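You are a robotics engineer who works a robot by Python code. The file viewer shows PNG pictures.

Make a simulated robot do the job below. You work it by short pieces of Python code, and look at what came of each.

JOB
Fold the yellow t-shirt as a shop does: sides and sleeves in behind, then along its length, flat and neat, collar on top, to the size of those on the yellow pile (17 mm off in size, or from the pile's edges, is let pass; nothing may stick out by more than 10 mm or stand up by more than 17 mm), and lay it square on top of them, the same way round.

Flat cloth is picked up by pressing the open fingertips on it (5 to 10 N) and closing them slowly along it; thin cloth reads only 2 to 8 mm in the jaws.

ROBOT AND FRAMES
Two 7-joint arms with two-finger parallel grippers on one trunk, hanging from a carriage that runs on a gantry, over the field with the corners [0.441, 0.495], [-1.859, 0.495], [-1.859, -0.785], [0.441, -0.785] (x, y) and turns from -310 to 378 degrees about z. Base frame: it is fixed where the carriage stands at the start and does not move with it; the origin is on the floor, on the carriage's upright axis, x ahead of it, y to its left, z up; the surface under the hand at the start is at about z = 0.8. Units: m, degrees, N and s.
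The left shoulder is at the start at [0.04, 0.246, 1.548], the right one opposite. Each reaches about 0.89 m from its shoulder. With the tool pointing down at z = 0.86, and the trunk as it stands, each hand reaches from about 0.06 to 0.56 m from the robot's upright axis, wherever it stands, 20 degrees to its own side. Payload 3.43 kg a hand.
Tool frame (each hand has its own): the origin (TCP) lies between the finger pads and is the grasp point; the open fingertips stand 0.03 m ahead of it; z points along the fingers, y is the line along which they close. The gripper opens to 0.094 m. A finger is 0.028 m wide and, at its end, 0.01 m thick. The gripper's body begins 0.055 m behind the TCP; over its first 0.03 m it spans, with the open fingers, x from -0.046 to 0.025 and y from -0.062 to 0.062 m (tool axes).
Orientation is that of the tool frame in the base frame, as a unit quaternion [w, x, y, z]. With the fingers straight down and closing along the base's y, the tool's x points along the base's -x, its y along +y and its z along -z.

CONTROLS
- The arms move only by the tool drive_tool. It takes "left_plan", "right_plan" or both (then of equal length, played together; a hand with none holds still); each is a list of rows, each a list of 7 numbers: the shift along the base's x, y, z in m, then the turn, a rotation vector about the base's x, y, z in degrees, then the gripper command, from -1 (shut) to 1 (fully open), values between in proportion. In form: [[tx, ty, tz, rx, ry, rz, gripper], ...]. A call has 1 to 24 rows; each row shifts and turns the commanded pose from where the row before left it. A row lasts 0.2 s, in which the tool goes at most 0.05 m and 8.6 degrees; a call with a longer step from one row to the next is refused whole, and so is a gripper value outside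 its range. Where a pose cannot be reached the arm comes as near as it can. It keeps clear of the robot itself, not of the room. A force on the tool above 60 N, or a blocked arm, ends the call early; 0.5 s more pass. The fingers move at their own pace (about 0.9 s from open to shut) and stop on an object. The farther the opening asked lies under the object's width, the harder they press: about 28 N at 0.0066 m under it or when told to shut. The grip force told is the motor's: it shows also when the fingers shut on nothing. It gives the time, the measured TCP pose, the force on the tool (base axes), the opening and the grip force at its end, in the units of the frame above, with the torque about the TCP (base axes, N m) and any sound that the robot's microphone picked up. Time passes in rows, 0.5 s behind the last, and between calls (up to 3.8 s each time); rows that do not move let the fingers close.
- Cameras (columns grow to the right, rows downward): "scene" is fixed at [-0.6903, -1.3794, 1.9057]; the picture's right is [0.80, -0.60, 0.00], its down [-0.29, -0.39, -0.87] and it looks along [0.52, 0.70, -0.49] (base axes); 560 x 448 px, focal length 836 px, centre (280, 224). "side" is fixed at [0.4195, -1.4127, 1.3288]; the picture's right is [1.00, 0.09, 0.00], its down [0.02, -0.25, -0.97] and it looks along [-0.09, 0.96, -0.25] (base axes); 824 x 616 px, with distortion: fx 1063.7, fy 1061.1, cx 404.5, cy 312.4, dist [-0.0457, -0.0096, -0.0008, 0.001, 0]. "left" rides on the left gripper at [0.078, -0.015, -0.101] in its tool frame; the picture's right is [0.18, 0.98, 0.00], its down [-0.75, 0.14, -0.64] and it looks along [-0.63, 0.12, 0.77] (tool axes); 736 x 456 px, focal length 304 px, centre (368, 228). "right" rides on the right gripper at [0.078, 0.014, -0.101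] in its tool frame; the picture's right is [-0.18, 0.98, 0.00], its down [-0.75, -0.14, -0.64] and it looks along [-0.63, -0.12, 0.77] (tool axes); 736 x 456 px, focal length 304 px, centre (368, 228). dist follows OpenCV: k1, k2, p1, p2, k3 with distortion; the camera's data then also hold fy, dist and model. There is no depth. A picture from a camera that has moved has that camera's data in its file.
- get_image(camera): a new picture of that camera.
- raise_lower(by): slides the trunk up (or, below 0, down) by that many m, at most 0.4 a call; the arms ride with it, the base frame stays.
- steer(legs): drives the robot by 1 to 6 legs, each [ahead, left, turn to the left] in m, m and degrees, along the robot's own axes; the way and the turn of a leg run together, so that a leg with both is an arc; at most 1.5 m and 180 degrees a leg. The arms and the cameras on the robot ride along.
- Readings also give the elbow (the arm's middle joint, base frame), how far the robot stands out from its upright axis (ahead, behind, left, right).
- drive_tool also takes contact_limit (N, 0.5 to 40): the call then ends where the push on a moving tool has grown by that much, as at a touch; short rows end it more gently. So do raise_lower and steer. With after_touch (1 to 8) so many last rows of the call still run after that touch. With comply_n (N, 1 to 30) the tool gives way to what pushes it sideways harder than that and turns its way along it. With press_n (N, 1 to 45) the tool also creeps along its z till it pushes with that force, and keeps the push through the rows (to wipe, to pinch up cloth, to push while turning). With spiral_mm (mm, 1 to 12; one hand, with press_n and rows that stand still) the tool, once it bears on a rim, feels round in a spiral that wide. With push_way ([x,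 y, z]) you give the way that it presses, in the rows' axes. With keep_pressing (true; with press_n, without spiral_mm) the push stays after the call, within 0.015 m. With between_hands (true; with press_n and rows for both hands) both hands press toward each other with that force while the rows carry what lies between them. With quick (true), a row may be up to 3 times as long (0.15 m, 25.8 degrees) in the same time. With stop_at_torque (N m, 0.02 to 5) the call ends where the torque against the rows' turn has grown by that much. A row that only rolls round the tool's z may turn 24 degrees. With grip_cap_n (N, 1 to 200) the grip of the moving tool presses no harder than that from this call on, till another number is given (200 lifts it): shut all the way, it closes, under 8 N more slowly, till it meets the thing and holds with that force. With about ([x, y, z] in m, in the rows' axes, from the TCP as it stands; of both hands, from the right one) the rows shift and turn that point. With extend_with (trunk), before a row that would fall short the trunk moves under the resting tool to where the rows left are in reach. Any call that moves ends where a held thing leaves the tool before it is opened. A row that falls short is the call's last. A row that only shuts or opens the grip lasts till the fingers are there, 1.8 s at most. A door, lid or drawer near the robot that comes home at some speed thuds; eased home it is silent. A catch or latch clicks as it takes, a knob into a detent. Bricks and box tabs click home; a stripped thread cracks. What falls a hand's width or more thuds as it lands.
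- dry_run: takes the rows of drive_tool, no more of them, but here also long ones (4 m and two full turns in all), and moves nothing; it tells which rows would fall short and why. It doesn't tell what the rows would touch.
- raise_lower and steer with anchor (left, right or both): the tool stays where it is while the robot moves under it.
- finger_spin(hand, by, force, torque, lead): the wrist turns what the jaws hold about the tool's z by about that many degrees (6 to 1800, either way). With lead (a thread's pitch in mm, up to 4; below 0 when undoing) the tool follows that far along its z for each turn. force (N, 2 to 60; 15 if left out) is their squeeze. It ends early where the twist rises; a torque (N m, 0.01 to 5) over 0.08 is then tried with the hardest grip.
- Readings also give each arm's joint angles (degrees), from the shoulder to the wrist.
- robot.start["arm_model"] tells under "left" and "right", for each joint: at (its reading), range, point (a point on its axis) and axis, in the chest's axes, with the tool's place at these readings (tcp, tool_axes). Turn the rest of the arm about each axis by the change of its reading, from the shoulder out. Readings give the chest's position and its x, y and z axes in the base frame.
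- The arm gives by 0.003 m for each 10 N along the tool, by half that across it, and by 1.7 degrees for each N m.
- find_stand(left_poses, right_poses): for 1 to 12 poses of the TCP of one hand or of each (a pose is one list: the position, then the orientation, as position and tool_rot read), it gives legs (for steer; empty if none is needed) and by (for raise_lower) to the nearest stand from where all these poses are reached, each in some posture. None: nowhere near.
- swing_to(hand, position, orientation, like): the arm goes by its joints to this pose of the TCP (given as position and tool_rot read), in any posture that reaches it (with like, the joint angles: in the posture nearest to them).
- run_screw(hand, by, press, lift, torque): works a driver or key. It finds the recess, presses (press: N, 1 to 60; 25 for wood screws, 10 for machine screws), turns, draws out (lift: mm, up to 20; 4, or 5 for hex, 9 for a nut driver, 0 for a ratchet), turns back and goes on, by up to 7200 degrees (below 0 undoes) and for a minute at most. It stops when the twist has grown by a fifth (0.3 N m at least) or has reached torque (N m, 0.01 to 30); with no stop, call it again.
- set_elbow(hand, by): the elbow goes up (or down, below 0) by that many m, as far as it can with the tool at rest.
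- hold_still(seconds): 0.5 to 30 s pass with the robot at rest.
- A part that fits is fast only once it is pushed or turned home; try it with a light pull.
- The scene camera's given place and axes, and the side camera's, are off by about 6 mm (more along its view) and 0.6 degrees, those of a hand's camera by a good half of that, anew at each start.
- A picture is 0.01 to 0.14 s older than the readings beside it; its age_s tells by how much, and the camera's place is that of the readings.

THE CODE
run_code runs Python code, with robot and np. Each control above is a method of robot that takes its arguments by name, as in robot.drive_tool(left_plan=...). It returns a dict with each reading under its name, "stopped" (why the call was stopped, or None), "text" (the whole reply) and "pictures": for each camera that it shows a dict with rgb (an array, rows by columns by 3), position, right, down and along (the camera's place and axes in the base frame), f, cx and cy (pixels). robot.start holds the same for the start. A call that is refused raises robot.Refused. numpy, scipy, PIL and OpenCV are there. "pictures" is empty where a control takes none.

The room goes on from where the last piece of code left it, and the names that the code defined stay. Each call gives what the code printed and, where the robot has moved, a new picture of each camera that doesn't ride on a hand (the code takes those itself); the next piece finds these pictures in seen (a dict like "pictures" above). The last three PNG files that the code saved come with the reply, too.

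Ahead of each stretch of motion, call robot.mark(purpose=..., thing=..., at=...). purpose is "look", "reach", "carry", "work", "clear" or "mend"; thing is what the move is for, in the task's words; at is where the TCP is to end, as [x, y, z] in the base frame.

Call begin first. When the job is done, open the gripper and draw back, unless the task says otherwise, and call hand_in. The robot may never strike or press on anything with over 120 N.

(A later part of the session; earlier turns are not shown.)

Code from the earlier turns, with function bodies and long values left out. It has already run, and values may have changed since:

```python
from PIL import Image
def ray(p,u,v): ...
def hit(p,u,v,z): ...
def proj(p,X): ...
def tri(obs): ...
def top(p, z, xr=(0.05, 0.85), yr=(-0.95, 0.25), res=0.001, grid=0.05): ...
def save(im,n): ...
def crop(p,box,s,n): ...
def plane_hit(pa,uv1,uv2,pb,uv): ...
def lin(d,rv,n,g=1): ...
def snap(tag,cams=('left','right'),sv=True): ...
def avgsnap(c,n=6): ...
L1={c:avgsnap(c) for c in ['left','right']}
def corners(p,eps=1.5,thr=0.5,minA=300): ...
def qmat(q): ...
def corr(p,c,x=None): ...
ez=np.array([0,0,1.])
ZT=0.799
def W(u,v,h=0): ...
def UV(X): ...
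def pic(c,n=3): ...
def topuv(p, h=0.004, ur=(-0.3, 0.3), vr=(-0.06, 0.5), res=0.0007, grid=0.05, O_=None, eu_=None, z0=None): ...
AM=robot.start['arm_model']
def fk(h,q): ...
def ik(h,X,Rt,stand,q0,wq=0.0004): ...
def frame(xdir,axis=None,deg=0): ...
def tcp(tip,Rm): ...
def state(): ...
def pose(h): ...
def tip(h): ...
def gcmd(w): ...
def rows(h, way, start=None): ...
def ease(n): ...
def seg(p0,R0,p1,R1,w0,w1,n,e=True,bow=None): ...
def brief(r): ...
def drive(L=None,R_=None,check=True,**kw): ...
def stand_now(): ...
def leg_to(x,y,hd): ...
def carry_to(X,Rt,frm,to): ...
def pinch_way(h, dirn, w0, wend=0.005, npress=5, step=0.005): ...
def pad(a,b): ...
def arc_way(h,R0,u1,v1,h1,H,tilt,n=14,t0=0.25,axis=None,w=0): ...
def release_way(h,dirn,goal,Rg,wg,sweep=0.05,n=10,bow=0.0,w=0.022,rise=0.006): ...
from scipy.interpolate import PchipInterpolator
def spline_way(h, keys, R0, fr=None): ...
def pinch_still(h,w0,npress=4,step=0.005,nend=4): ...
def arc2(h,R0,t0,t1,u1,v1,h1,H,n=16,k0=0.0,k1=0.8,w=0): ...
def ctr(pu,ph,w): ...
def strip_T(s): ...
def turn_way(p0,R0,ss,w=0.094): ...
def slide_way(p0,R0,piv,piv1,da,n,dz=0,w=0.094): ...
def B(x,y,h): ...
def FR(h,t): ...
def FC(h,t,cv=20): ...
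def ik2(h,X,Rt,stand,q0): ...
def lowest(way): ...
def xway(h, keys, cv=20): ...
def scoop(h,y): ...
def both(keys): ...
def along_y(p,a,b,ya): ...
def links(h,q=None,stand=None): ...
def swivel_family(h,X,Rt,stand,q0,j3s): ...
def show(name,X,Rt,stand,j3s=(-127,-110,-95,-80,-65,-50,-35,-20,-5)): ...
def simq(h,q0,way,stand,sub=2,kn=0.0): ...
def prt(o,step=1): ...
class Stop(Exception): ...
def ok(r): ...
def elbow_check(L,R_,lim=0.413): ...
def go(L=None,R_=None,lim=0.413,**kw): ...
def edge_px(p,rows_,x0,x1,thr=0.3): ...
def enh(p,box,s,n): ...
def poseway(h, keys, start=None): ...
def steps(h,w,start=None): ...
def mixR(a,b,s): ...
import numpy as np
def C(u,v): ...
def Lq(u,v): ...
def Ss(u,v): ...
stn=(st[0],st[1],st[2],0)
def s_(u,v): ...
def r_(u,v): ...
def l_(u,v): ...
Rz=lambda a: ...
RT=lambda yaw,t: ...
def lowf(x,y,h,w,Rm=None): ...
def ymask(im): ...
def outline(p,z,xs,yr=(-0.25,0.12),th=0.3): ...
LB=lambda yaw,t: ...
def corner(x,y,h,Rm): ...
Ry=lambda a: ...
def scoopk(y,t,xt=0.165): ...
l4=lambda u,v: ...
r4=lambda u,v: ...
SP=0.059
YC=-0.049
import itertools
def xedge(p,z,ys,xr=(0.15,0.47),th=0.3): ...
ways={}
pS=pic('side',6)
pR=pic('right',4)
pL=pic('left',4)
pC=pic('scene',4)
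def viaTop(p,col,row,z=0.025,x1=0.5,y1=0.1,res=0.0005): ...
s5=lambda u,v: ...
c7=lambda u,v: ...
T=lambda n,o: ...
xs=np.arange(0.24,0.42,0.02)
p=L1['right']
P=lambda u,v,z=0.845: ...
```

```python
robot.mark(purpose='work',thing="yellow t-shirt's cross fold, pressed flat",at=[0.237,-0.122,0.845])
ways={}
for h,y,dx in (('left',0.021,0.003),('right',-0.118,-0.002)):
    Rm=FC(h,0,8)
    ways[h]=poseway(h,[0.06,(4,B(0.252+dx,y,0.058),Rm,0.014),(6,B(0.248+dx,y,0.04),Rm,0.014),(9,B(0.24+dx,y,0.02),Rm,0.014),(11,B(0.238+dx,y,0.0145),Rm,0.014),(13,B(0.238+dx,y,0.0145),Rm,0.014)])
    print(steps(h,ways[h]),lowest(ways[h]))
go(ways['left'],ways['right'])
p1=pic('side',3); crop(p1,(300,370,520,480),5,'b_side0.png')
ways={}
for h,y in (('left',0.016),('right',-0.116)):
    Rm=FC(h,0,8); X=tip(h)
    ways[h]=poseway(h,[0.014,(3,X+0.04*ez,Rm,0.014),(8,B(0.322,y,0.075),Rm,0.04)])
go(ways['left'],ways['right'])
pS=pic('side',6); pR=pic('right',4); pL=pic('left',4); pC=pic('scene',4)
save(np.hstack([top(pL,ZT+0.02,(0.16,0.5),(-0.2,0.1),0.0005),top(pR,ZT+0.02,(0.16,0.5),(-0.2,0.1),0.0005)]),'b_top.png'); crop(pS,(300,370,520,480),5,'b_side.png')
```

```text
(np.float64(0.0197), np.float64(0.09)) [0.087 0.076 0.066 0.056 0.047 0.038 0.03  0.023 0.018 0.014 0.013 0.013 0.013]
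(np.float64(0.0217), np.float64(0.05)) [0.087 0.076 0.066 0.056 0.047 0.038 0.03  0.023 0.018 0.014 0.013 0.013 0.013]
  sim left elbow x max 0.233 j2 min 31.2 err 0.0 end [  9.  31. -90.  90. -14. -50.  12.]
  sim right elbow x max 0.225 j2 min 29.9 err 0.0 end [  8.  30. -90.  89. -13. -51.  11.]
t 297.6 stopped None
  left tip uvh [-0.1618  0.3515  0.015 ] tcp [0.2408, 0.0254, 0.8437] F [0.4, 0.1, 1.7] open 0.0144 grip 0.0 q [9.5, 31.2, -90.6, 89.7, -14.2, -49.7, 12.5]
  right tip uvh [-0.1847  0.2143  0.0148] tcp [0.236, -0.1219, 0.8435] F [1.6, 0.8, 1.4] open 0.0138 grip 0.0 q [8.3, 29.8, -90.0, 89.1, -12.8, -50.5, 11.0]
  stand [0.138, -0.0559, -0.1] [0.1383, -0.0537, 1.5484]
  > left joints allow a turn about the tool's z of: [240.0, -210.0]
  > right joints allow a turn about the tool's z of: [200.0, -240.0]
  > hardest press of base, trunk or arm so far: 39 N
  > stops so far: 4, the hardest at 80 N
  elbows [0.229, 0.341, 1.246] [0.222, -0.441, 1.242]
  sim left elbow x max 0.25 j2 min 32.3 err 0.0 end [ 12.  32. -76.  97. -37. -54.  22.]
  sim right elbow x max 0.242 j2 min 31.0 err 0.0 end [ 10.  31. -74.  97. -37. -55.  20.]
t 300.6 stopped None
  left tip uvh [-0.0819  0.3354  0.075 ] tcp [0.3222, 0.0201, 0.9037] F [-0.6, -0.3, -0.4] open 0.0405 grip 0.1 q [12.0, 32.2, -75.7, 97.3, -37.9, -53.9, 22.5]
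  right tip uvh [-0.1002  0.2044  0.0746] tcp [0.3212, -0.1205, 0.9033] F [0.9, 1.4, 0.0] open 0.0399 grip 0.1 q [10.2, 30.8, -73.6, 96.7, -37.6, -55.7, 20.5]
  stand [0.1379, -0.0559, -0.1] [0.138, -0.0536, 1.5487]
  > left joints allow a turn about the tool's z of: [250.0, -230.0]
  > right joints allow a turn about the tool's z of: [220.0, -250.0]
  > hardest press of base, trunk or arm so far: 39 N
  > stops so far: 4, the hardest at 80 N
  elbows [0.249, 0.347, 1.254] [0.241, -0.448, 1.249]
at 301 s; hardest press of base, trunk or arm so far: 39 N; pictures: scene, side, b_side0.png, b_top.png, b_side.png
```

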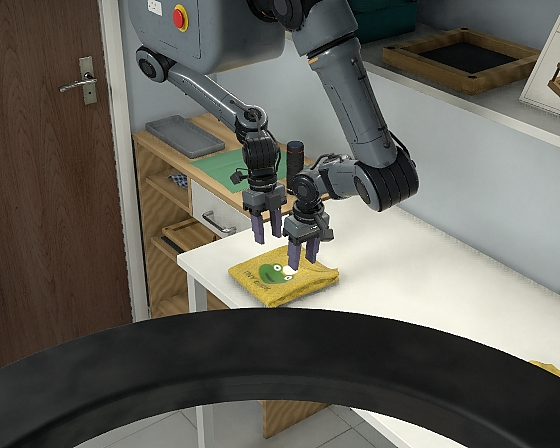

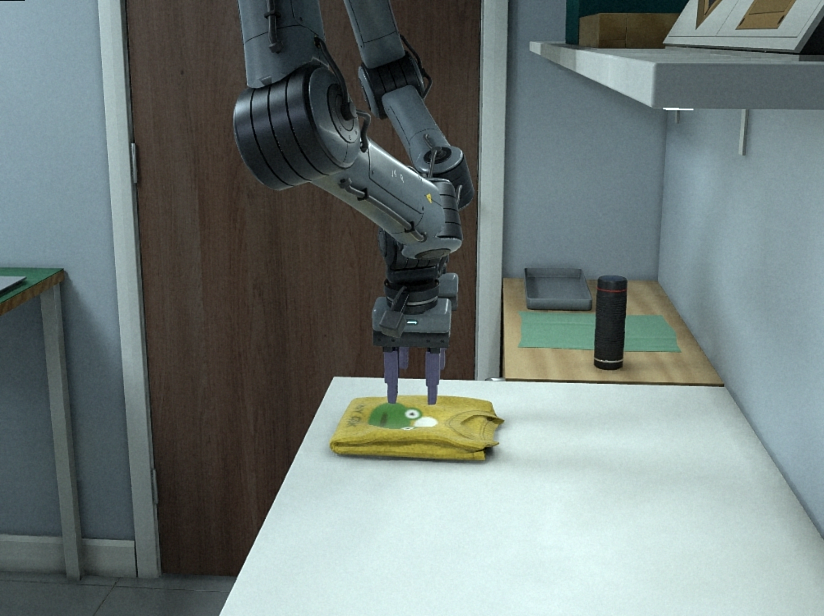

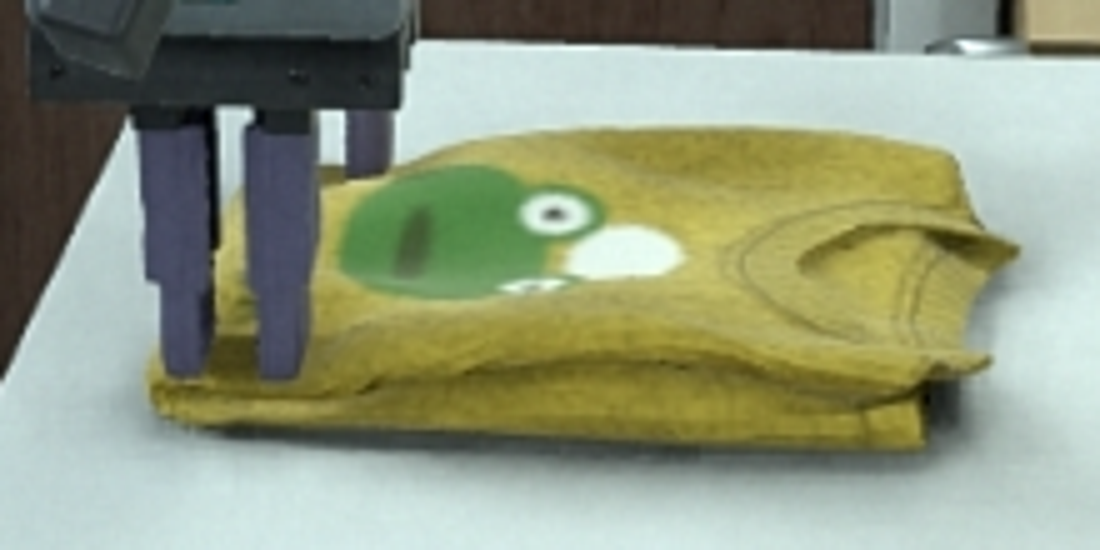

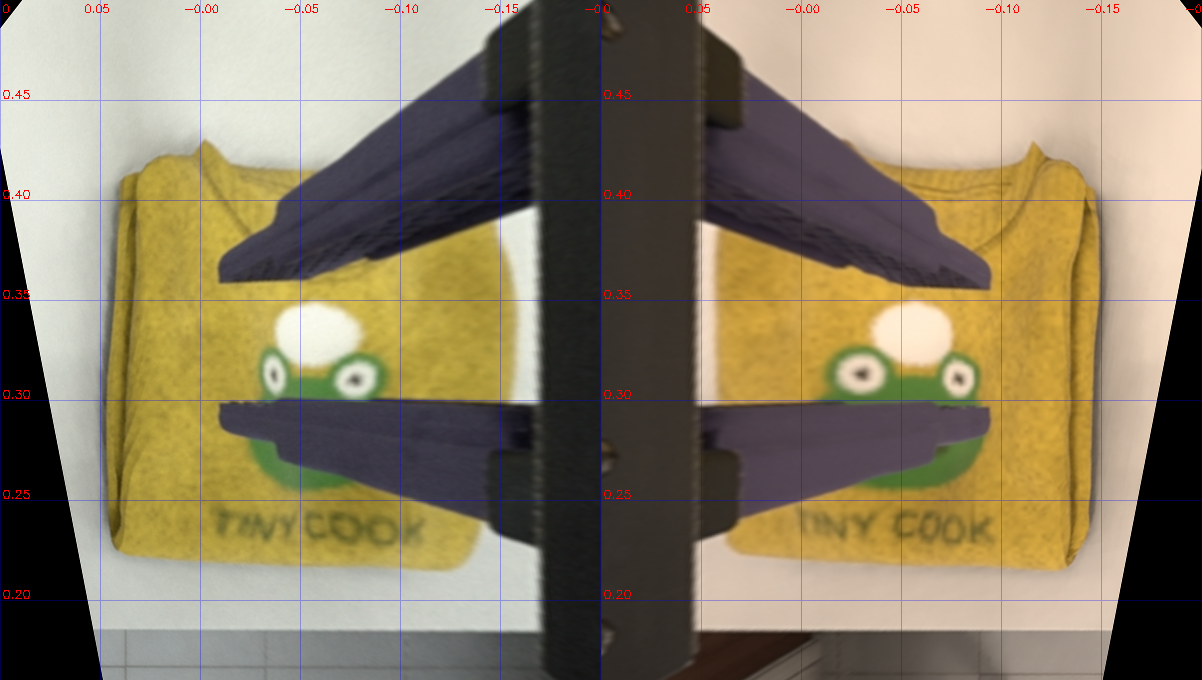

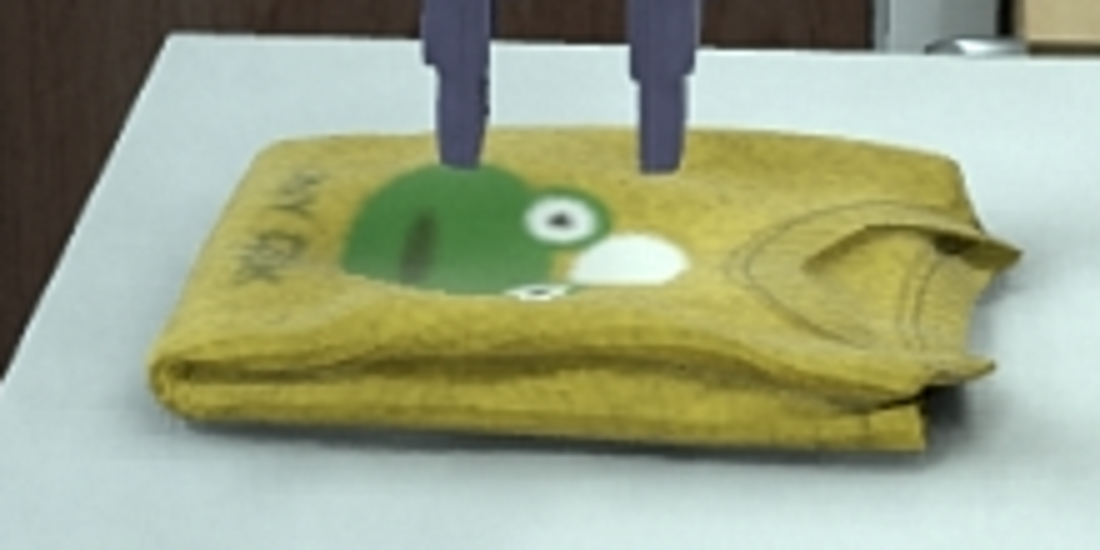

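```python
robot.mark(purpose='work',thing="folded yellow t-shirt's sides, pressed flat",at=[0.325,-0.118,0.845])
ways={}
for h,y,hh,sg in (('left',0.011,0.0135,1),('right',-0.112,0.0158,-1)):
    Rm=FC(h,0,8)
    ways[h]=poseway(h,[0.04,(2,B(0.324,y+sg*0.004,0.046),Rm,0.04),(5,B(0.325,y+sg*0.001,hh+0.005),Rm,0.04),(7,B(0.325,y,hh),Rm,0.04),(8,B(0.325,y,hh),Rm,0.04),(9,B(0.325,y,hh),Rm,0.04)])
go(ways['left'],ways['right'])
pS=pic('side',3); crop(pS,(300,370,520,480),5,'b_side.png')
```

```text
sim left elbow x max 0.256 j2 min 27.0 err 0.0 end [ 13.  27. -81.  83. -27. -47.  15.]
  sim right elbow x max 0.249 j2 min 26.2 err 0.0 end [ 12.  26. -79.  83. -27. -48.  13.]
t 302.4 stopped None
  left tip uvh [-0.0794  0.3298  0.0133] tcp [0.3252, 0.0148, 0.842] F [0.2, 0.5, 5.1] open 0.0402 grip 0.1 q [13.0, 27.0, -80.8, 83.3, -26.8, -46.9, 14.1]
  right tip uvh [-0.095   0.2082  0.0162] tcp [0.3257, -0.1162, 0.8449] F [1.3, 0.7, 2.0] open 0.0399 grip 0.1 q [11.8, 26.3, -78.8, 83.5, -27.1, -48.1, 12.5]
  stand [0.138, -0.0559, -0.1] [0.1383, -0.0537, 1.5488]
  > left joints allow a turn about the tool's z of: [240.0, -200.0]
  > right joints allow a turn about the tool's z of: [190.0, -250.0]
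  > hardest press of base, trunk or arm so far: 39 N
  > stops so far: 4, the hardest at 80 N
  elbows [0.255, 0.319, 1.242] [0.249, -0.423, 1.239]
at 303 s; hardest press of base, trunk or arm so far: 39 N; pictures: scene, side, b_side.png
```

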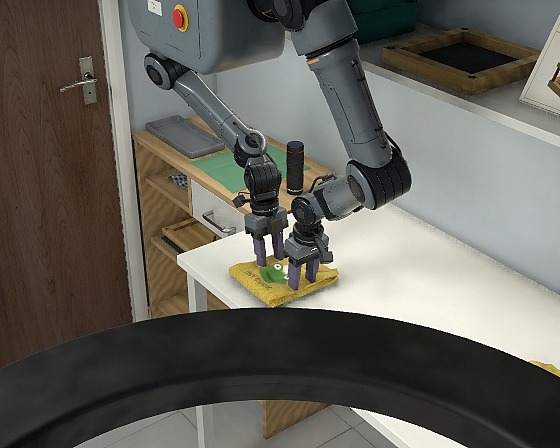

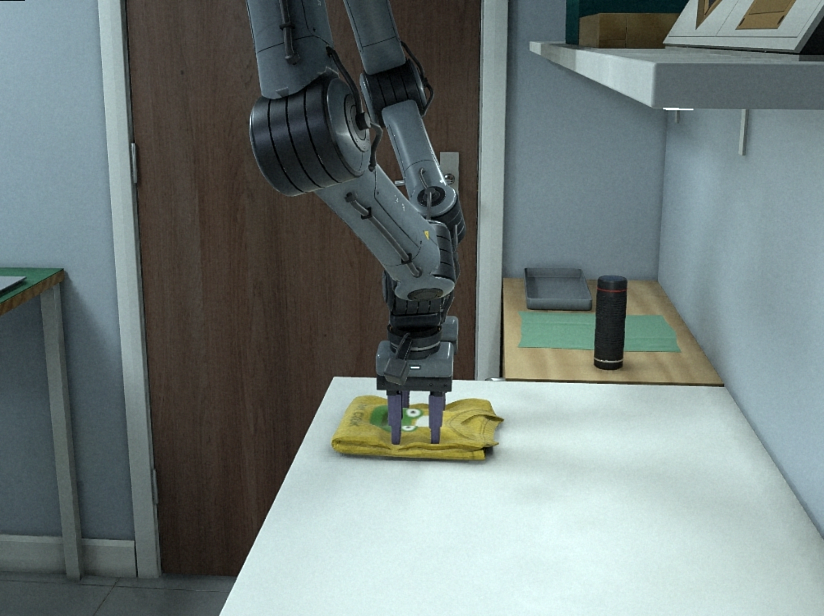

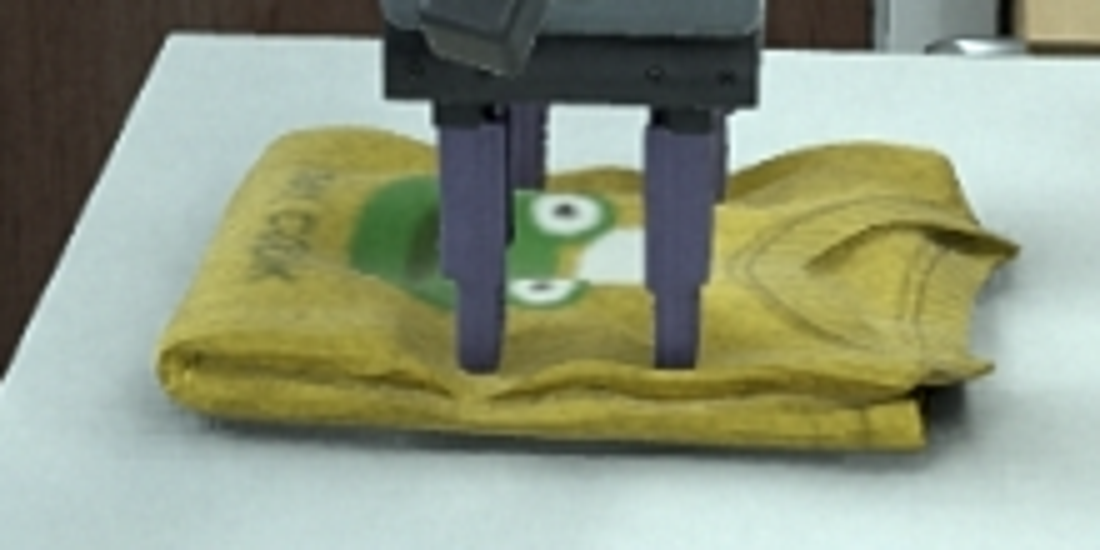

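```python
RH=lambda t,yaw=0: Rz(yaw)@FC('right',t,0)
def pathR():
    ks=[(0,-0.02,0.0,-86),(4,0.062,0.005,-86),(10,0.062,0.17,-86),(14,0.15,0.18,-86),(20,0.062,0.072,-78),(24,-0.03,0.072,-78)]
    K=np.array(ks,float); f=PchipInterpolator(K[:,0],K[:,1:]); return [(tcp(B(f(i)[0],0,f(i)[1]),RH(f(i)[2])),RH(f(i)[2]),0) for i in range(0,25,2)]
wR=pathR(); res=[]
rg=np.array(AM['right']['range'])
for a,lat,hd,dz in itertools.product((-0.3,-0.22,-0.14),(0.04,0.12,0.2),(0,-20),(0,-0.08,-0.16)):
    st_=(a,lat,hd,dz); best=None
    for seed in ([-20,25,-70,70,55,20,-55],[-25,15,-30,80,20,30,-80]):
        o=simq('right',seed,[wR[0]]*2+wR,st_)[2:]; Q=np.array([x[0] for x in o]); err=max(x[1] for x in o)
        mar=min((Q-rg[:,0]).min(),(rg[:,1]-Q).min()); sc=min(mar,Q[:,1].min()+15)-err*5000
        if best is None or sc>best[0]: best=(sc,Q)
    RLp=LB(0,15); oL=simq('left',[10,20,-70,70,-20,-50,-20],[(tcp(B(0.13,0,0.072),RLp),RLp,0)]*3,st_)[-1]
    res.append((round(best[0],1),st_,best[1][2].round(0),best[1][10].round(0),oL[0].round(0),round(oL[1],4),oL[2].round(2)))
res.sort(key=lambda r:-min(r[0],r[4][1]+15))
for r_ in res[:14]: print(*r_)
```

```text
22.9 (-0.3, 0.12, -20, -0.16) [ -4.   8. -68.  61.  53.  21. -61.] [ -5.  19. -70.  90.  49.  -0. -73.] [ 32.  17. -47.  85. -80. -48.  54.] 0.0 [0.03 0.35 1.12]
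20.7 (-0.22, 0.12, -20, -0.16) [-26.   6. -38.  74.  22.  37. -87.] [-34.  12. -40.  99.  23.  16. -93.] [ 27.  18. -52.  97. -82. -53.  66.] 0.0 [0.09 0.36 1.1 ]
16.7 (-0.22, 0.04, -20, -0.16) [-13.   2. -70.  57.  59.  28. -65.] [-14.  13. -75.  88.  57.   7. -81.] [ 25.  33. -54. 109. -77. -46.  66.] 0.0 [0.09 0.36 1.13]
15.1 (-0.14, 0.04, -20, -0.16) [-21.   5. -70.  60.  63.  34. -64.] [-23.  17. -77.  90.  61.  15. -81.] [ 19.  32. -58. 117. -79. -55.  74.] 0.0 [0.14 0.37 1.11]
14.7 (-0.14, 0.12, -20, -0.16) [-19.  16. -71.  68.  63.  30. -60.] [-20.  29. -76.  97.  60.  12. -75.] [ 22.  17. -58. 105. -84. -59.  76.] 0.0 [0.14 0.36 1.09]
14.4 (-0.14, 0.12, -20, -0.08) [-24.  -1. -31.  48.  18.  59. -86.] [-38.   9. -35.  82.  19.  34. -91.] [-10.   6. -34.  99. -28. -73.  -8.] 0.0 [-0.04  0.36  1.13]
21.6 (-0.14, 0.2, -20, -0.08) [-18.   8. -45.  45.  46.  53. -57.] [-27.  26. -53.  83.  43.  26. -68.] [ -0.  -1. -43.  87. -20. -73.  -7.] 0.0 [-0.01  0.38  1.13]
12.2 (-0.3, 0.04, 0, -0.16) [-11.  -2. -57.  55.  66.  24. -60.] [-14.  10. -63.  87.  63.   4. -77.] [ 37.   8. -52.  76. -81. -47.  39.] 0.0 [-0.04  0.31  1.13]
11.5 (-0.22, 0.12, 0, -0.16) [-35.  -0. -26.  76.  31.  43. -82.] [-45.   5. -30. 101.  30.  23. -90.] [ 27.  -2. -51.  79. -83. -61.  45.] 0.0 [-0.01  0.33  1.1 ]
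11.2 (-0.3, 0.04, -20, -0.16) [ -5.  -4. -67.  50.  54.  25. -64.] [ -7.   8. -72.  82.  52.   2. -79.] [ 30.  31. -49.  97. -77. -41.  56.] 0.0 [0.03 0.35 1.14]
11.1 (-0.22, 0.12, -20, -0.08) [-16.  -4. -31.  44.  18.  54. -86.] [-29.   6. -36.  79.  18.  27. -91.] [ -3.  -0. -22.  90. -38. -74. -11.] 0.0 [-0.09  0.32  1.13]
19.8 (-0.22, 0.2, -20, -0.08) [ -9.   5. -49.  40.  46.  47. -55.] [-16.  23. -57.  80.  42.  18. -66.] [  6.  -5. -32.  79. -29. -72.  -9.] 0.0 [-0.05  0.36  1.14]
15.5 (-0.14, 0.2, -20, -0.16) [-18.  26. -68.  73.  62.  29. -55.] [-19.  39. -72. 101.  58.  12. -68.] [ -5.  -5. -40. 101. -14. -87. -18.] 0.0 [-0.04  0.37  1.05]
14.3 (-0.3, 0.2, -20, -0.08) [ -5.  -1. -29.  40.  15.  49. -81.] [-18.   9. -32.  77.  14.  21. -84.] [ 17.  -6. -25.  66. -37. -68.  -8.] 0.0 [-0.08  0.33  1.16]
at 303 s; hardest press of base, trunk or arm so far: 39 N; pictures: none, as the robot has not moved
```

```python
robot.mark(purpose='work',thing="folded yellow t-shirt, slid to the table's edge",at=[0.213,-0.116,0.844])
ways={}
for h,y,hh,dx in (('left',0.011,0.0135,-0.1175),('right',-0.112,0.015,-0.1125)):
    Rm=FC(h,0,8)
    ways[h]=poseway(h,[0.04,(1,B(0.325,y,hh),Rm,0.04),(2,B(0.325+dx*0.04,y,hh),Rm,0.04),(10,B(0.325+dx*0.96,y,hh),Rz(2.2)@Rm,0.04),(11,B(0.325+dx,y,hh),Rz(2.3)@Rm,0.04)])
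go(ways['left'],ways['right'])
pS=pic('side',4); pR=pic('right',3); pL=pic('left',3)
crop(pS,(220,370,440,490),5,'b_side.png'); save(pL['rgb'],'b_left.png')
```

```text
sim left elbow x max 0.255 j2 min 27.0 err 0.0 end [  7.  30. -93.  90.  -7. -51.  11.]
  sim right elbow x max 0.248 j2 min 26.1 err 0.0 end [  7.  29. -92.  89. -10. -51.   8.]
t 306.0 stopped None
  left tip uvh [-0.1963  0.3459  0.0137] tcp [0.2071, 0.0154, 0.8424] F [0.1, -0.3, 1.9] open 0.0402 grip 0.0 q [6.9, 30.2, -93.8, 89.8, -6.6, -51.0, 11.5]
  right tip uvh [-0.208   0.2233  0.0154] tcp [0.2121, -0.116, 0.8441] F [2.3, 2.1, 1.8] open 0.0399 grip 0.1 q [6.3, 29.3, -91.1, 89.4, -10.0, -51.7, 7.3]
  stand [0.138, -0.0559, -0.1] [0.1383, -0.0537, 1.5484]
  > left joints allow a turn about the tool's z of: [240.0, -210.0]
  > right joints allow a turn about the tool's z of: [200.0, -240.0]
  > hardest press of base, trunk or arm so far: 39 N
  > stops so far: 4, the hardest at 80 N
  elbows [0.214, 0.336, 1.242] [0.211, -0.438, 1.239]
at 307 s; hardest press of base, trunk or arm so far: 39 N; pictures: scene, side, b_side.png, b_left.png
```

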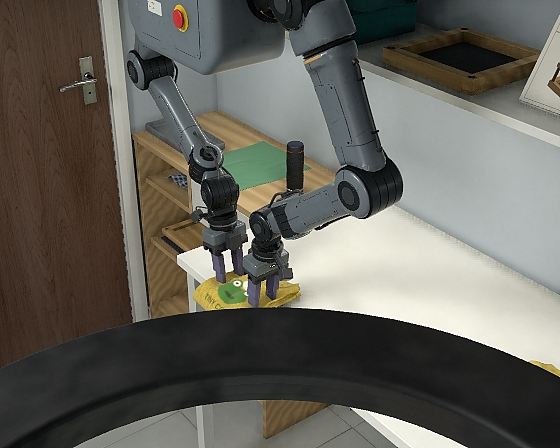

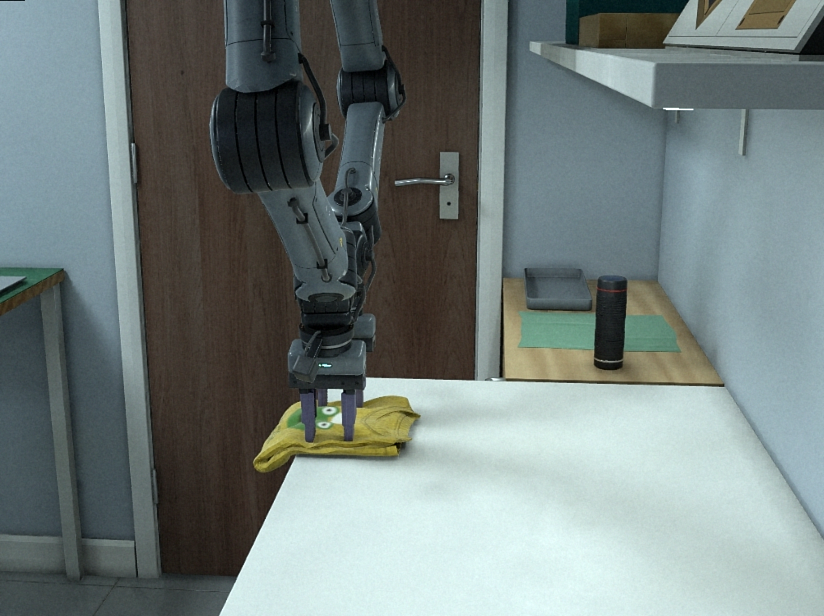

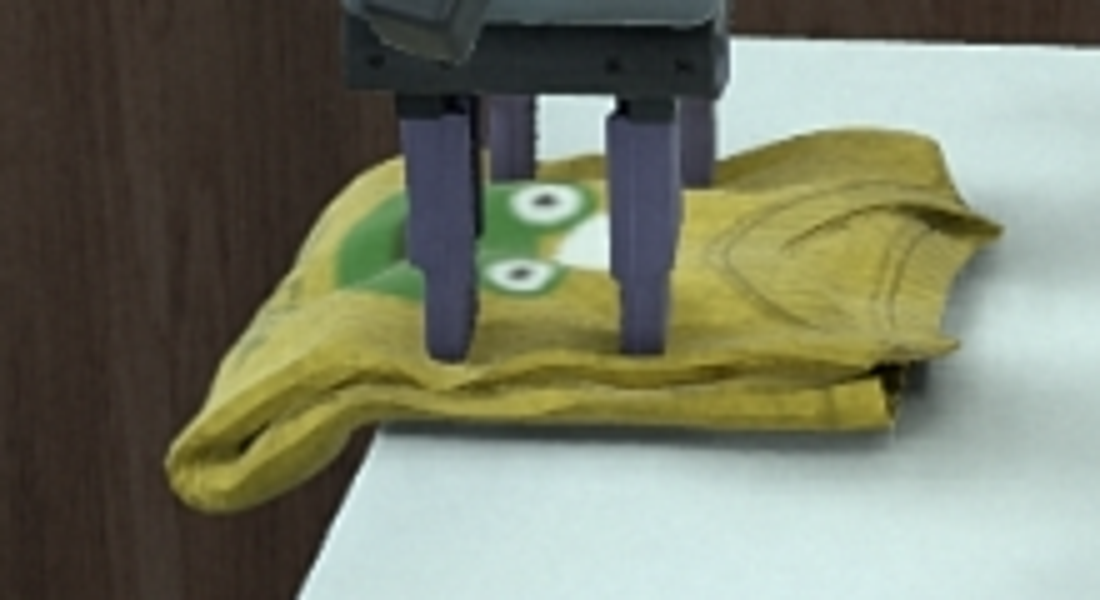

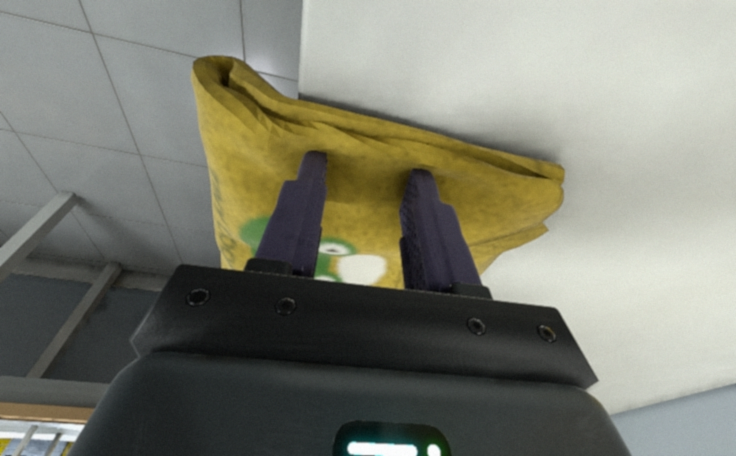

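```python
import inspect
print(state())
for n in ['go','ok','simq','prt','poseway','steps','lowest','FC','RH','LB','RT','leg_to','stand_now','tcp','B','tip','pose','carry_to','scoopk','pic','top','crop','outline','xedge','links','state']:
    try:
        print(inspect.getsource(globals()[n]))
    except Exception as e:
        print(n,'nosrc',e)
```

```text
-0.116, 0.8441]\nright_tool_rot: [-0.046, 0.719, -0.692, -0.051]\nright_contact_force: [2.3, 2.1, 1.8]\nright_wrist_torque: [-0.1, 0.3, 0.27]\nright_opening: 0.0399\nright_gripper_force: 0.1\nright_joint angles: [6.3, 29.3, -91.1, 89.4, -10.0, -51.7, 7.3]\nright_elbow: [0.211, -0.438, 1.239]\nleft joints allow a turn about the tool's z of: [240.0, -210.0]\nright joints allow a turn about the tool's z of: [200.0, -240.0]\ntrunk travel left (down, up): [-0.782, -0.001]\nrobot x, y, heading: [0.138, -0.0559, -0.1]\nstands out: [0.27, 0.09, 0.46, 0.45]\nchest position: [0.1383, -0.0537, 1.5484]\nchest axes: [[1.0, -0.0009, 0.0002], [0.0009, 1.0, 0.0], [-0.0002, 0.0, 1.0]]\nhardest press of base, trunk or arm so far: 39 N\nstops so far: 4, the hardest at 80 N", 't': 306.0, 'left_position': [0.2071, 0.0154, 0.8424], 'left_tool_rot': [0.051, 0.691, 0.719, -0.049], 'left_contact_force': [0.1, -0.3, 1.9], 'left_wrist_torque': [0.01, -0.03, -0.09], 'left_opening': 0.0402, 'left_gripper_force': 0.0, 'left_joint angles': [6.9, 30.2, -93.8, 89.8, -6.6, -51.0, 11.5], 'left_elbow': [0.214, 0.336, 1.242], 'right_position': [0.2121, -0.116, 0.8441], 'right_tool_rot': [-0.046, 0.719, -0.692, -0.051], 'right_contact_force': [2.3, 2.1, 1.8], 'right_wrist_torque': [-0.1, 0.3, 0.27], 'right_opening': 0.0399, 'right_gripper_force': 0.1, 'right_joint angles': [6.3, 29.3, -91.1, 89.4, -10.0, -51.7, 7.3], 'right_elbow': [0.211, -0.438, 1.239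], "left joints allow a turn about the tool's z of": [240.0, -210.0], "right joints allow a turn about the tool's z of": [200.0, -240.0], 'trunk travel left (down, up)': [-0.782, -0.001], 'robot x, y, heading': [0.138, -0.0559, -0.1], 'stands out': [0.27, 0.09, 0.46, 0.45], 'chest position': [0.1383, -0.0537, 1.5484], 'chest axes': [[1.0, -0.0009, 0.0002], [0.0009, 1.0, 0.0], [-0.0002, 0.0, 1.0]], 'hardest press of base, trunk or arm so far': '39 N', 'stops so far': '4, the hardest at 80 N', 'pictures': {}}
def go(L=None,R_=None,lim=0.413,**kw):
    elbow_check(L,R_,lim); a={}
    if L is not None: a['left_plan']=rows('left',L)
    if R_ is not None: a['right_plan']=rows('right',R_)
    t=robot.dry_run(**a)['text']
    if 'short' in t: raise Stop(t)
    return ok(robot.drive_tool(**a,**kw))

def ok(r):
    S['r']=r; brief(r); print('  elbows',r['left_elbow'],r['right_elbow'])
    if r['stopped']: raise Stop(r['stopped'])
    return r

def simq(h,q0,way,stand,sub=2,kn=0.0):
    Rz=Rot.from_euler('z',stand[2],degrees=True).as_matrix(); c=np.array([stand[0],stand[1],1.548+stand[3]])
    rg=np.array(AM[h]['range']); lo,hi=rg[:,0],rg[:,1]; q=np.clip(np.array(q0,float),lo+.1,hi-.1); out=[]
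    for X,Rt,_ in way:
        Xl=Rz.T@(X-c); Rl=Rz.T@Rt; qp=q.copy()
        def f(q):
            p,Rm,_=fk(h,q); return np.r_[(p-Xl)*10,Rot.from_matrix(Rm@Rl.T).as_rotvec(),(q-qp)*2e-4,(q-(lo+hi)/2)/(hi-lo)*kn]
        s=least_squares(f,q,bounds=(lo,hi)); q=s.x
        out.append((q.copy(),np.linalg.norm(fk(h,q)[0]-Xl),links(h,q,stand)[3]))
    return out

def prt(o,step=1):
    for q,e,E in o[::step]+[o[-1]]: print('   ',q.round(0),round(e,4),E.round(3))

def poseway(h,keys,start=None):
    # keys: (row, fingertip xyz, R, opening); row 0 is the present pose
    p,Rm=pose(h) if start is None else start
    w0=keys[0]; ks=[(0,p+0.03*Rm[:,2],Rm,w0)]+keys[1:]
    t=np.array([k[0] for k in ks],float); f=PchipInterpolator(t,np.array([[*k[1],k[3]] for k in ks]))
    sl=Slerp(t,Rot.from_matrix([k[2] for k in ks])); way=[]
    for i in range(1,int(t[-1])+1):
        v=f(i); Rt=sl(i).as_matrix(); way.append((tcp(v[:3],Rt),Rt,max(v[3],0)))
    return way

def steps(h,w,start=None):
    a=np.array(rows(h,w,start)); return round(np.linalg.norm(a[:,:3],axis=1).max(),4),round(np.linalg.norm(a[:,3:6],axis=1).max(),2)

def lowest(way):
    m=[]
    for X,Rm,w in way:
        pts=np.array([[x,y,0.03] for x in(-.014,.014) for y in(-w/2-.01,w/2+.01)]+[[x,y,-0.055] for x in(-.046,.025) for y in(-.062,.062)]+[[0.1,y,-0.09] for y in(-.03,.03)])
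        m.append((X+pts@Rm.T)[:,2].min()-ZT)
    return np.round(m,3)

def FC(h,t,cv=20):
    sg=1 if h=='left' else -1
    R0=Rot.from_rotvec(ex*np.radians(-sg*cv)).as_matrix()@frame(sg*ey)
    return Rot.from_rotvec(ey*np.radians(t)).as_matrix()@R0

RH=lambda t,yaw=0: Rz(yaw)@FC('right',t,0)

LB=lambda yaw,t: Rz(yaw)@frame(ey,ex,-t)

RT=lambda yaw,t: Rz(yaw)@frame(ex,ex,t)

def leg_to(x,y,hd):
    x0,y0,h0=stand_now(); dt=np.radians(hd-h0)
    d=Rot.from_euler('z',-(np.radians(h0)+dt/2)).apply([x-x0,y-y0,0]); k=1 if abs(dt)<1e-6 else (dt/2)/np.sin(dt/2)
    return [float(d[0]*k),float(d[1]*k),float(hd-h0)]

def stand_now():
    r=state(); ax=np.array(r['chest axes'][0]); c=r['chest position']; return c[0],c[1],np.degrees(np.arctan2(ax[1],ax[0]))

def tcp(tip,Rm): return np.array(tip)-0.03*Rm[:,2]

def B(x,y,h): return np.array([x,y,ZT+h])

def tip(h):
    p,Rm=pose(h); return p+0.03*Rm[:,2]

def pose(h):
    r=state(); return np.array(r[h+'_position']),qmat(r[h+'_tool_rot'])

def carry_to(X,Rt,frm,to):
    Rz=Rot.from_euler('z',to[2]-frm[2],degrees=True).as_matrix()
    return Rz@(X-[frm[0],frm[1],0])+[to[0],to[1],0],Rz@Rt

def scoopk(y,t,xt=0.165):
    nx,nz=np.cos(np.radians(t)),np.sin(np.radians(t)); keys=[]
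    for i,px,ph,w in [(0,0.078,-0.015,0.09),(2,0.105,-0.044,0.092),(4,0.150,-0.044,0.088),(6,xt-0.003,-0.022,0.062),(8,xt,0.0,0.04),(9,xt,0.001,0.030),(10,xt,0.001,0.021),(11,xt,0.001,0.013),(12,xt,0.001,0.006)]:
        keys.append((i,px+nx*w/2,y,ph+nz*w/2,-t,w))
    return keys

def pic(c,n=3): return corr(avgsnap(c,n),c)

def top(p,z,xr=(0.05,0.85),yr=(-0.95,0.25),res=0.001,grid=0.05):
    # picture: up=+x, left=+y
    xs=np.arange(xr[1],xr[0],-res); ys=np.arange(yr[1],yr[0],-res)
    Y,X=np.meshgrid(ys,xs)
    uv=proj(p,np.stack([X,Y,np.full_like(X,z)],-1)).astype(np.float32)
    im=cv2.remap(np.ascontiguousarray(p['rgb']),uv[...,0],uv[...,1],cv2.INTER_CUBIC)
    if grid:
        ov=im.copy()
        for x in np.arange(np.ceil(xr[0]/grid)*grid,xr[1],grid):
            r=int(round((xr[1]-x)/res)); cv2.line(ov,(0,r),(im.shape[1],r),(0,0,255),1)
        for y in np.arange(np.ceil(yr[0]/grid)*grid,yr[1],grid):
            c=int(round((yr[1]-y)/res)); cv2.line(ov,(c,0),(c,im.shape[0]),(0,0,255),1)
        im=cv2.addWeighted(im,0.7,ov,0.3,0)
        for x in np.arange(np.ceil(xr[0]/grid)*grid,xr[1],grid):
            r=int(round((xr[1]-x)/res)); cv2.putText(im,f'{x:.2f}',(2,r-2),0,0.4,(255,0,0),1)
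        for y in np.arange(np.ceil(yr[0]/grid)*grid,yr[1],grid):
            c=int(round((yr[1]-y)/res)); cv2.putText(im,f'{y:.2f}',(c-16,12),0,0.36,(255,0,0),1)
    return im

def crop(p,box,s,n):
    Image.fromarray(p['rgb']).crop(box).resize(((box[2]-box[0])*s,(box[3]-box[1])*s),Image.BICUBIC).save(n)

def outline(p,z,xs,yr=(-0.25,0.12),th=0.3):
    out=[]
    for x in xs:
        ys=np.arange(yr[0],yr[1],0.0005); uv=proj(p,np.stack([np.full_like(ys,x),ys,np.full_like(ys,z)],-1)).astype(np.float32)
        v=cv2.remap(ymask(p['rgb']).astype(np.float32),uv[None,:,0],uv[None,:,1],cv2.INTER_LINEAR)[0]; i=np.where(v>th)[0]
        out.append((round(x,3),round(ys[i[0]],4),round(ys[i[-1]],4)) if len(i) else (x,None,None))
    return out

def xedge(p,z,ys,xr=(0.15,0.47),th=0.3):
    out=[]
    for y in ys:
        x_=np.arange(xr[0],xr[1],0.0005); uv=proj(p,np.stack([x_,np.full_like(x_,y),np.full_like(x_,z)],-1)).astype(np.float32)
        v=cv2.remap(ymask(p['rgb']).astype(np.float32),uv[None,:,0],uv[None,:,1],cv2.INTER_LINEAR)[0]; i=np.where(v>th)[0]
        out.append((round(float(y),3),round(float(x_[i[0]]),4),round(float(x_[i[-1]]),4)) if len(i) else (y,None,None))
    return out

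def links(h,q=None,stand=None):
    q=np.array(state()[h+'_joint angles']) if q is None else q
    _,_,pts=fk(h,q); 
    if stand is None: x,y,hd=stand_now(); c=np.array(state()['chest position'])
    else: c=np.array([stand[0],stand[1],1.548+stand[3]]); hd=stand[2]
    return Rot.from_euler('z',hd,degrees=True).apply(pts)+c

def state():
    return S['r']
at 307 s; hardest press of base, trunk or arm so far: 39 N; pictures: none, as the robot has not moved
```

```python
ps=pic('side',3); pc=pic('scene',3); pl=pic('left',3); pr=pic('right',3)
crop(ps,(60,330,460,616),3,'a.png')
im=Image.new('RGB',(736,912)); im.paste(Image.fromarray(pl['rgb']),(0,0)); im.paste(Image.fromarray(pr['rgb']),(0,456)); im.save('b.png')
Image.fromarray(pc['rgb']).resize((1120,896),Image.BICUBIC).save('c.png')
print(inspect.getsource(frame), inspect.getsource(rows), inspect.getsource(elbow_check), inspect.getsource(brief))
print(stn)
```

```text
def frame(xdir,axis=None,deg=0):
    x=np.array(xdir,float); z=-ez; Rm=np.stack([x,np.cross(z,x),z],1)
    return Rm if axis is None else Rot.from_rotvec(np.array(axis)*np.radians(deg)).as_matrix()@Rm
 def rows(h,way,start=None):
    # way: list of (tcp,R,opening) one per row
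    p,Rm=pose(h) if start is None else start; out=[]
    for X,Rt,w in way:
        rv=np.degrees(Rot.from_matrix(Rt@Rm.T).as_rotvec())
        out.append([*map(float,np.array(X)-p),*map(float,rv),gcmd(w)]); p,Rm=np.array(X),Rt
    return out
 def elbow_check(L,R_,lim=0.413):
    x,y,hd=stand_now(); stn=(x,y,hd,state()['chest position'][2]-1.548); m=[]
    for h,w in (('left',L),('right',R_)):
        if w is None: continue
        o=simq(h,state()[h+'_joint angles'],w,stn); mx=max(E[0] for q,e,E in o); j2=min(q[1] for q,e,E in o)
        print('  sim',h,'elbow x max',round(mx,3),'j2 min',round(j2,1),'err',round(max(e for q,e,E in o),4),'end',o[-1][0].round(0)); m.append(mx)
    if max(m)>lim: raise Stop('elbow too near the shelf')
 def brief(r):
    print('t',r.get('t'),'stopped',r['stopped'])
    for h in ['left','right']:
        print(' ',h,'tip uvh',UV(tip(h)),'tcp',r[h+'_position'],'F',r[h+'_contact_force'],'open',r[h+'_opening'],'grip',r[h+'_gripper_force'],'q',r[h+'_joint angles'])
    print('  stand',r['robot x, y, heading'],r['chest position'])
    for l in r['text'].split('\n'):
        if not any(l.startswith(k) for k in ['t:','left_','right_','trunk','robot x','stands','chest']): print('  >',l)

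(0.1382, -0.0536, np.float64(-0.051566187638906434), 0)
at 307 s; hardest press of base, trunk or arm so far: 39 N; pictures: a.png, b.png, c.png
```

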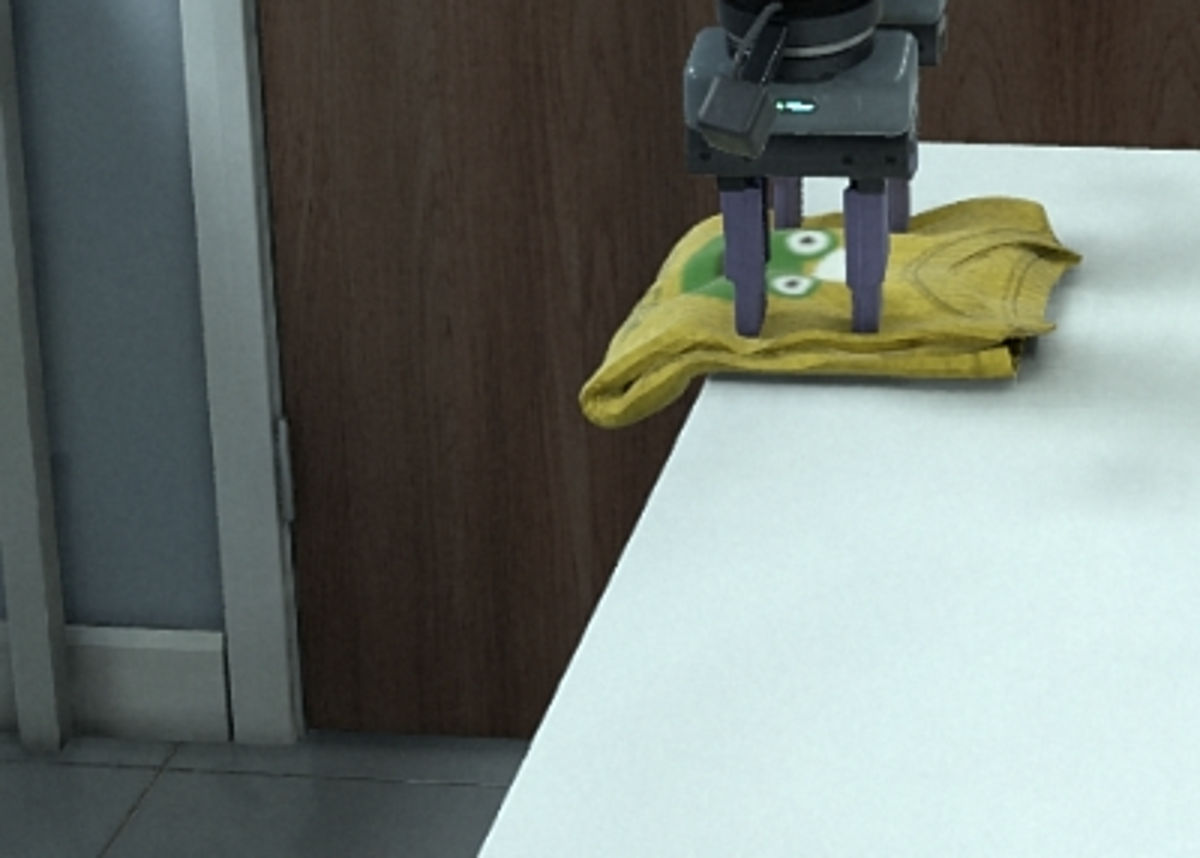

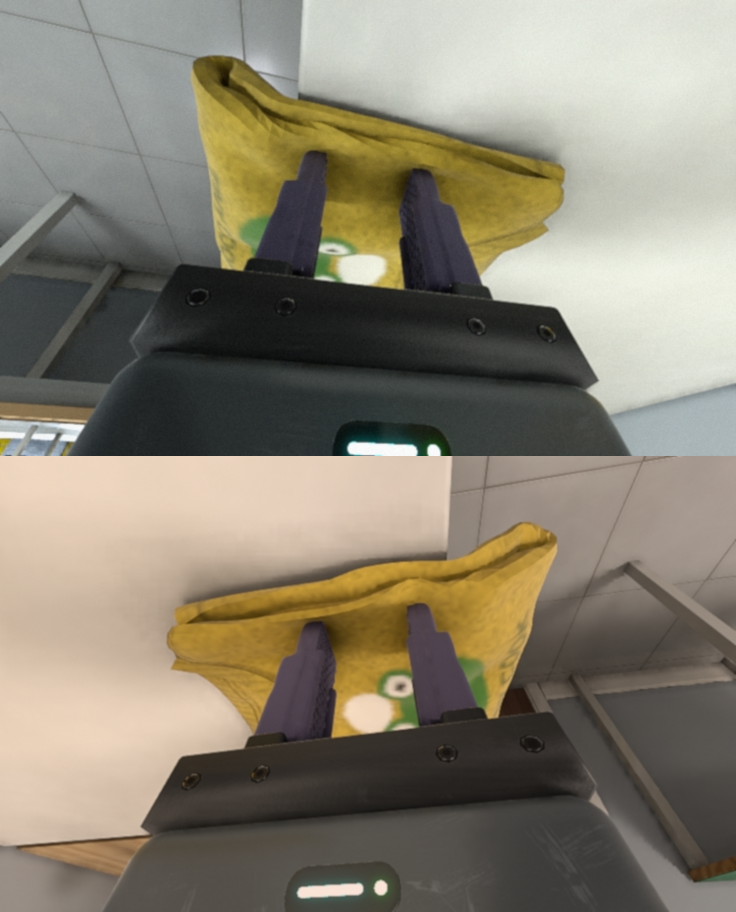

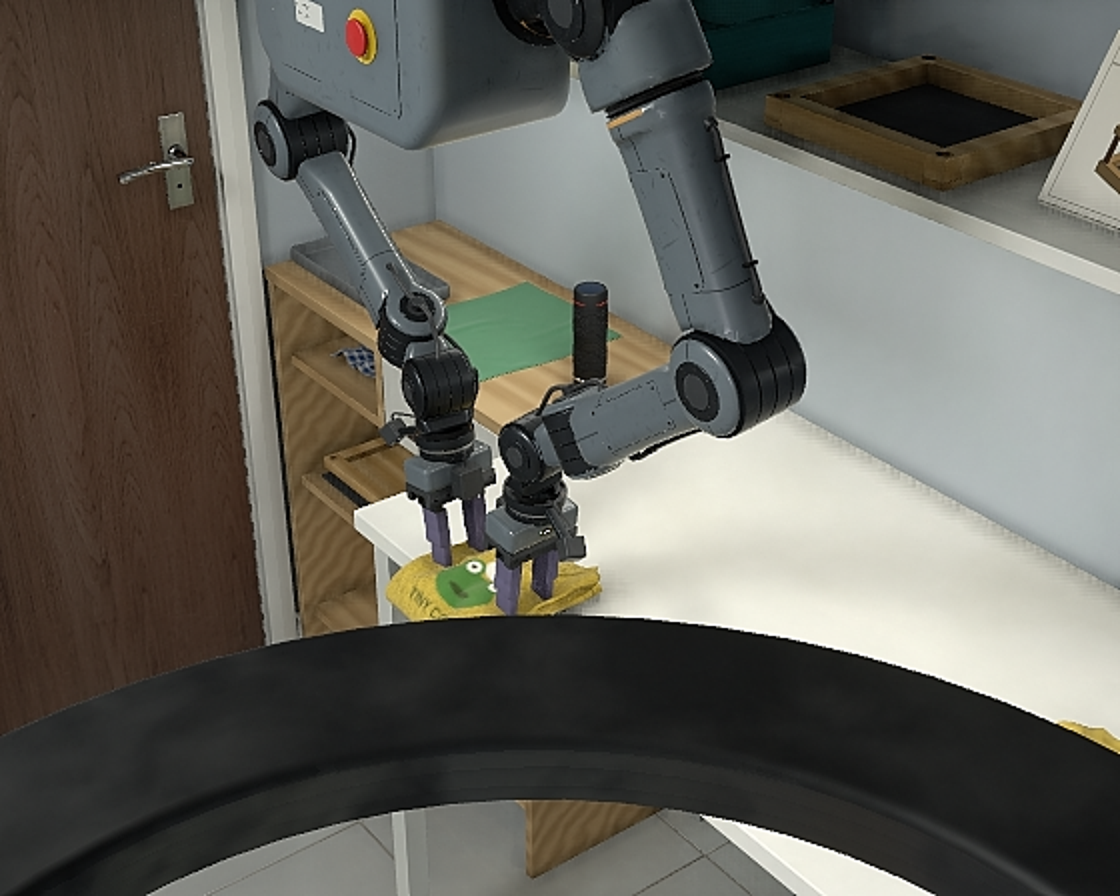

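```python
YP=-0.051
st0=(0.1383,-0.0537,-0.05,0.0); st1=(-0.136,0.08,-20.0,-0.16)
def to0(tipw,Rw):
    X,Rm=carry_to(np.array(tipw),Rw,st1,st0); return X+[0,0,0.16],Rm
TR,RR=to0(B(0.075,YP,0.008),RH(-88))
TL,RL=to0(B(0.12,0.15,0.15),LB(0,25))
print(TR,TL)
pl_,Rl_=pose('left'); pr_,Rr_=pose('right')
tl,tr=tip('left'),tip('right')
N=18
wR=poseway('right',[0.04,(2,tr+[0.002,-0.002,0.03],Rr_,0.045),(5,tr+[0.025,-0.004,0.085],mixR(Rr_,RR,0.2),0.06),(N,TR,RR,0.092)])
wL=poseway('left',[0.04,(2,tl+[0.002,0.002,0.03],Rl_,0.045),(5,tl+[0.015,0.015,0.095],mixR(Rl_,RL,0.2),0.06),(N,TL,RL,0.094)])
print(steps('right',wR),steps('left',wL)); print(lowest(wR)); print(lowest(wL))
oR=simq('right',state()['right_joint angles'],wR,st0); prt(oR,3)
oL=simq('left',state()['left_joint angles'],wL,st0); prt(oL,3)
print(links('left',oL[-1][0],st0).round(3)); print(links('right',oR[-1][0],st0).round(3))
print(AM['right']['range'],AM['left']['range'])
print(robot.dry_run(left_plan=rows('left',wL),right_plan=rows('right',wR))['text'])
```

```text
[ 0.3813 -0.1048  0.967 ] [0.3551 0.0994 1.109 ]
(np.float64(0.0212), np.float64(5.92)) (np.float64(0.0242), np.float64(1.63))
[0.028 0.043 0.059 0.076 0.086 0.091 0.095 0.099 0.102 0.104 0.106 0.108 0.109 0.11  0.111 0.112 0.112 0.109]
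[0.025 0.042 0.062 0.085 0.106 0.124 0.142 0.16  0.177 0.194 0.21  0.226 0.241 0.255 0.269 0.281 0.293 0.304]
    [  6.  31. -91.  93. -11. -54.   8.] 0.0 [ 0.211 -0.447  1.243]
    [  16.   34. -111.  105.   21.  -60.   -5.] 0.0 [ 0.247 -0.466  1.259]
    [  20.   26. -132.  102.   68.  -57.  -33.] 0.0 [ 0.267 -0.429  1.246]
    [  12.   25. -127.   96.   84.  -41.  -50.] 0.0 [ 0.226 -0.422  1.234]
    [   3.   26. -116.   88.   84.  -20.  -54.] 0.0 [ 0.183 -0.422  1.23 ]
    [  -2.   22. -107.   73.   84.   -2.  -51.] 0.0 [ 0.16  -0.398  1.223]
    [ -5.  16. -97.  59.  84.  13. -45.] 0.0 [ 0.145 -0.362  1.215]
    [  7.  32. -93.  93.  -7. -53.  12.] 0.0 [0.214 0.344 1.245]
    [  7.  39. -91. 107.  -9. -57.  14.] 0.0 [0.213 0.382 1.268]
    [  7.  47. -87. 120. -13. -58.  19.] 0.0 [0.211 0.42  1.297]
    [  8.  54. -82. 129. -22. -57.  29.] 0.0 [0.214 0.449 1.328]
    [ 12.  61. -77. 137. -33. -53.  43.] 0.0 [0.226 0.472 1.361]
    [ 18.  67. -72. 142. -41. -45.  55.] 0.0 [0.238 0.492 1.397]
    [ 22.  70. -68. 143. -44. -38.  60.] 0.0 [0.242 0.502 1.422]
[[0.178 0.119 1.548]
 [0.179 0.192 1.548]
 [0.191 0.288 1.516]
 [0.242 0.502 1.422]
 [0.346 0.246 1.354]
 [0.323 0.187 1.308]
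 [0.331 0.165 1.259]]
[[ 0.178 -0.227  1.548]
 [ 0.178 -0.3    1.548]
 [ 0.17  -0.328  1.451]
 [ 0.145 -0.362  1.215]
 [ 0.099 -0.194  0.99 ]
 [ 0.175 -0.18   0.975]
 [ 0.226 -0.161  0.973]]
[[-66.0, 170.0], [-23.0, 147.0], [-147.0, 147.0], [2.0, 144.0], [-84.0, 84.0], [-115.0, 115.0], [-172.0, 172.0]] [[-66.0, 170.0], [-23.0, 147.0], [-147.0, 147.0], [2.0, 144.0], [-84.0, 84.0], [-115.0, 115.0], [-172.0, 172.0]]
every row is in reach
at 307 s; hardest press of base, trunk or arm so far: 39 N; pictures: scene, side
```

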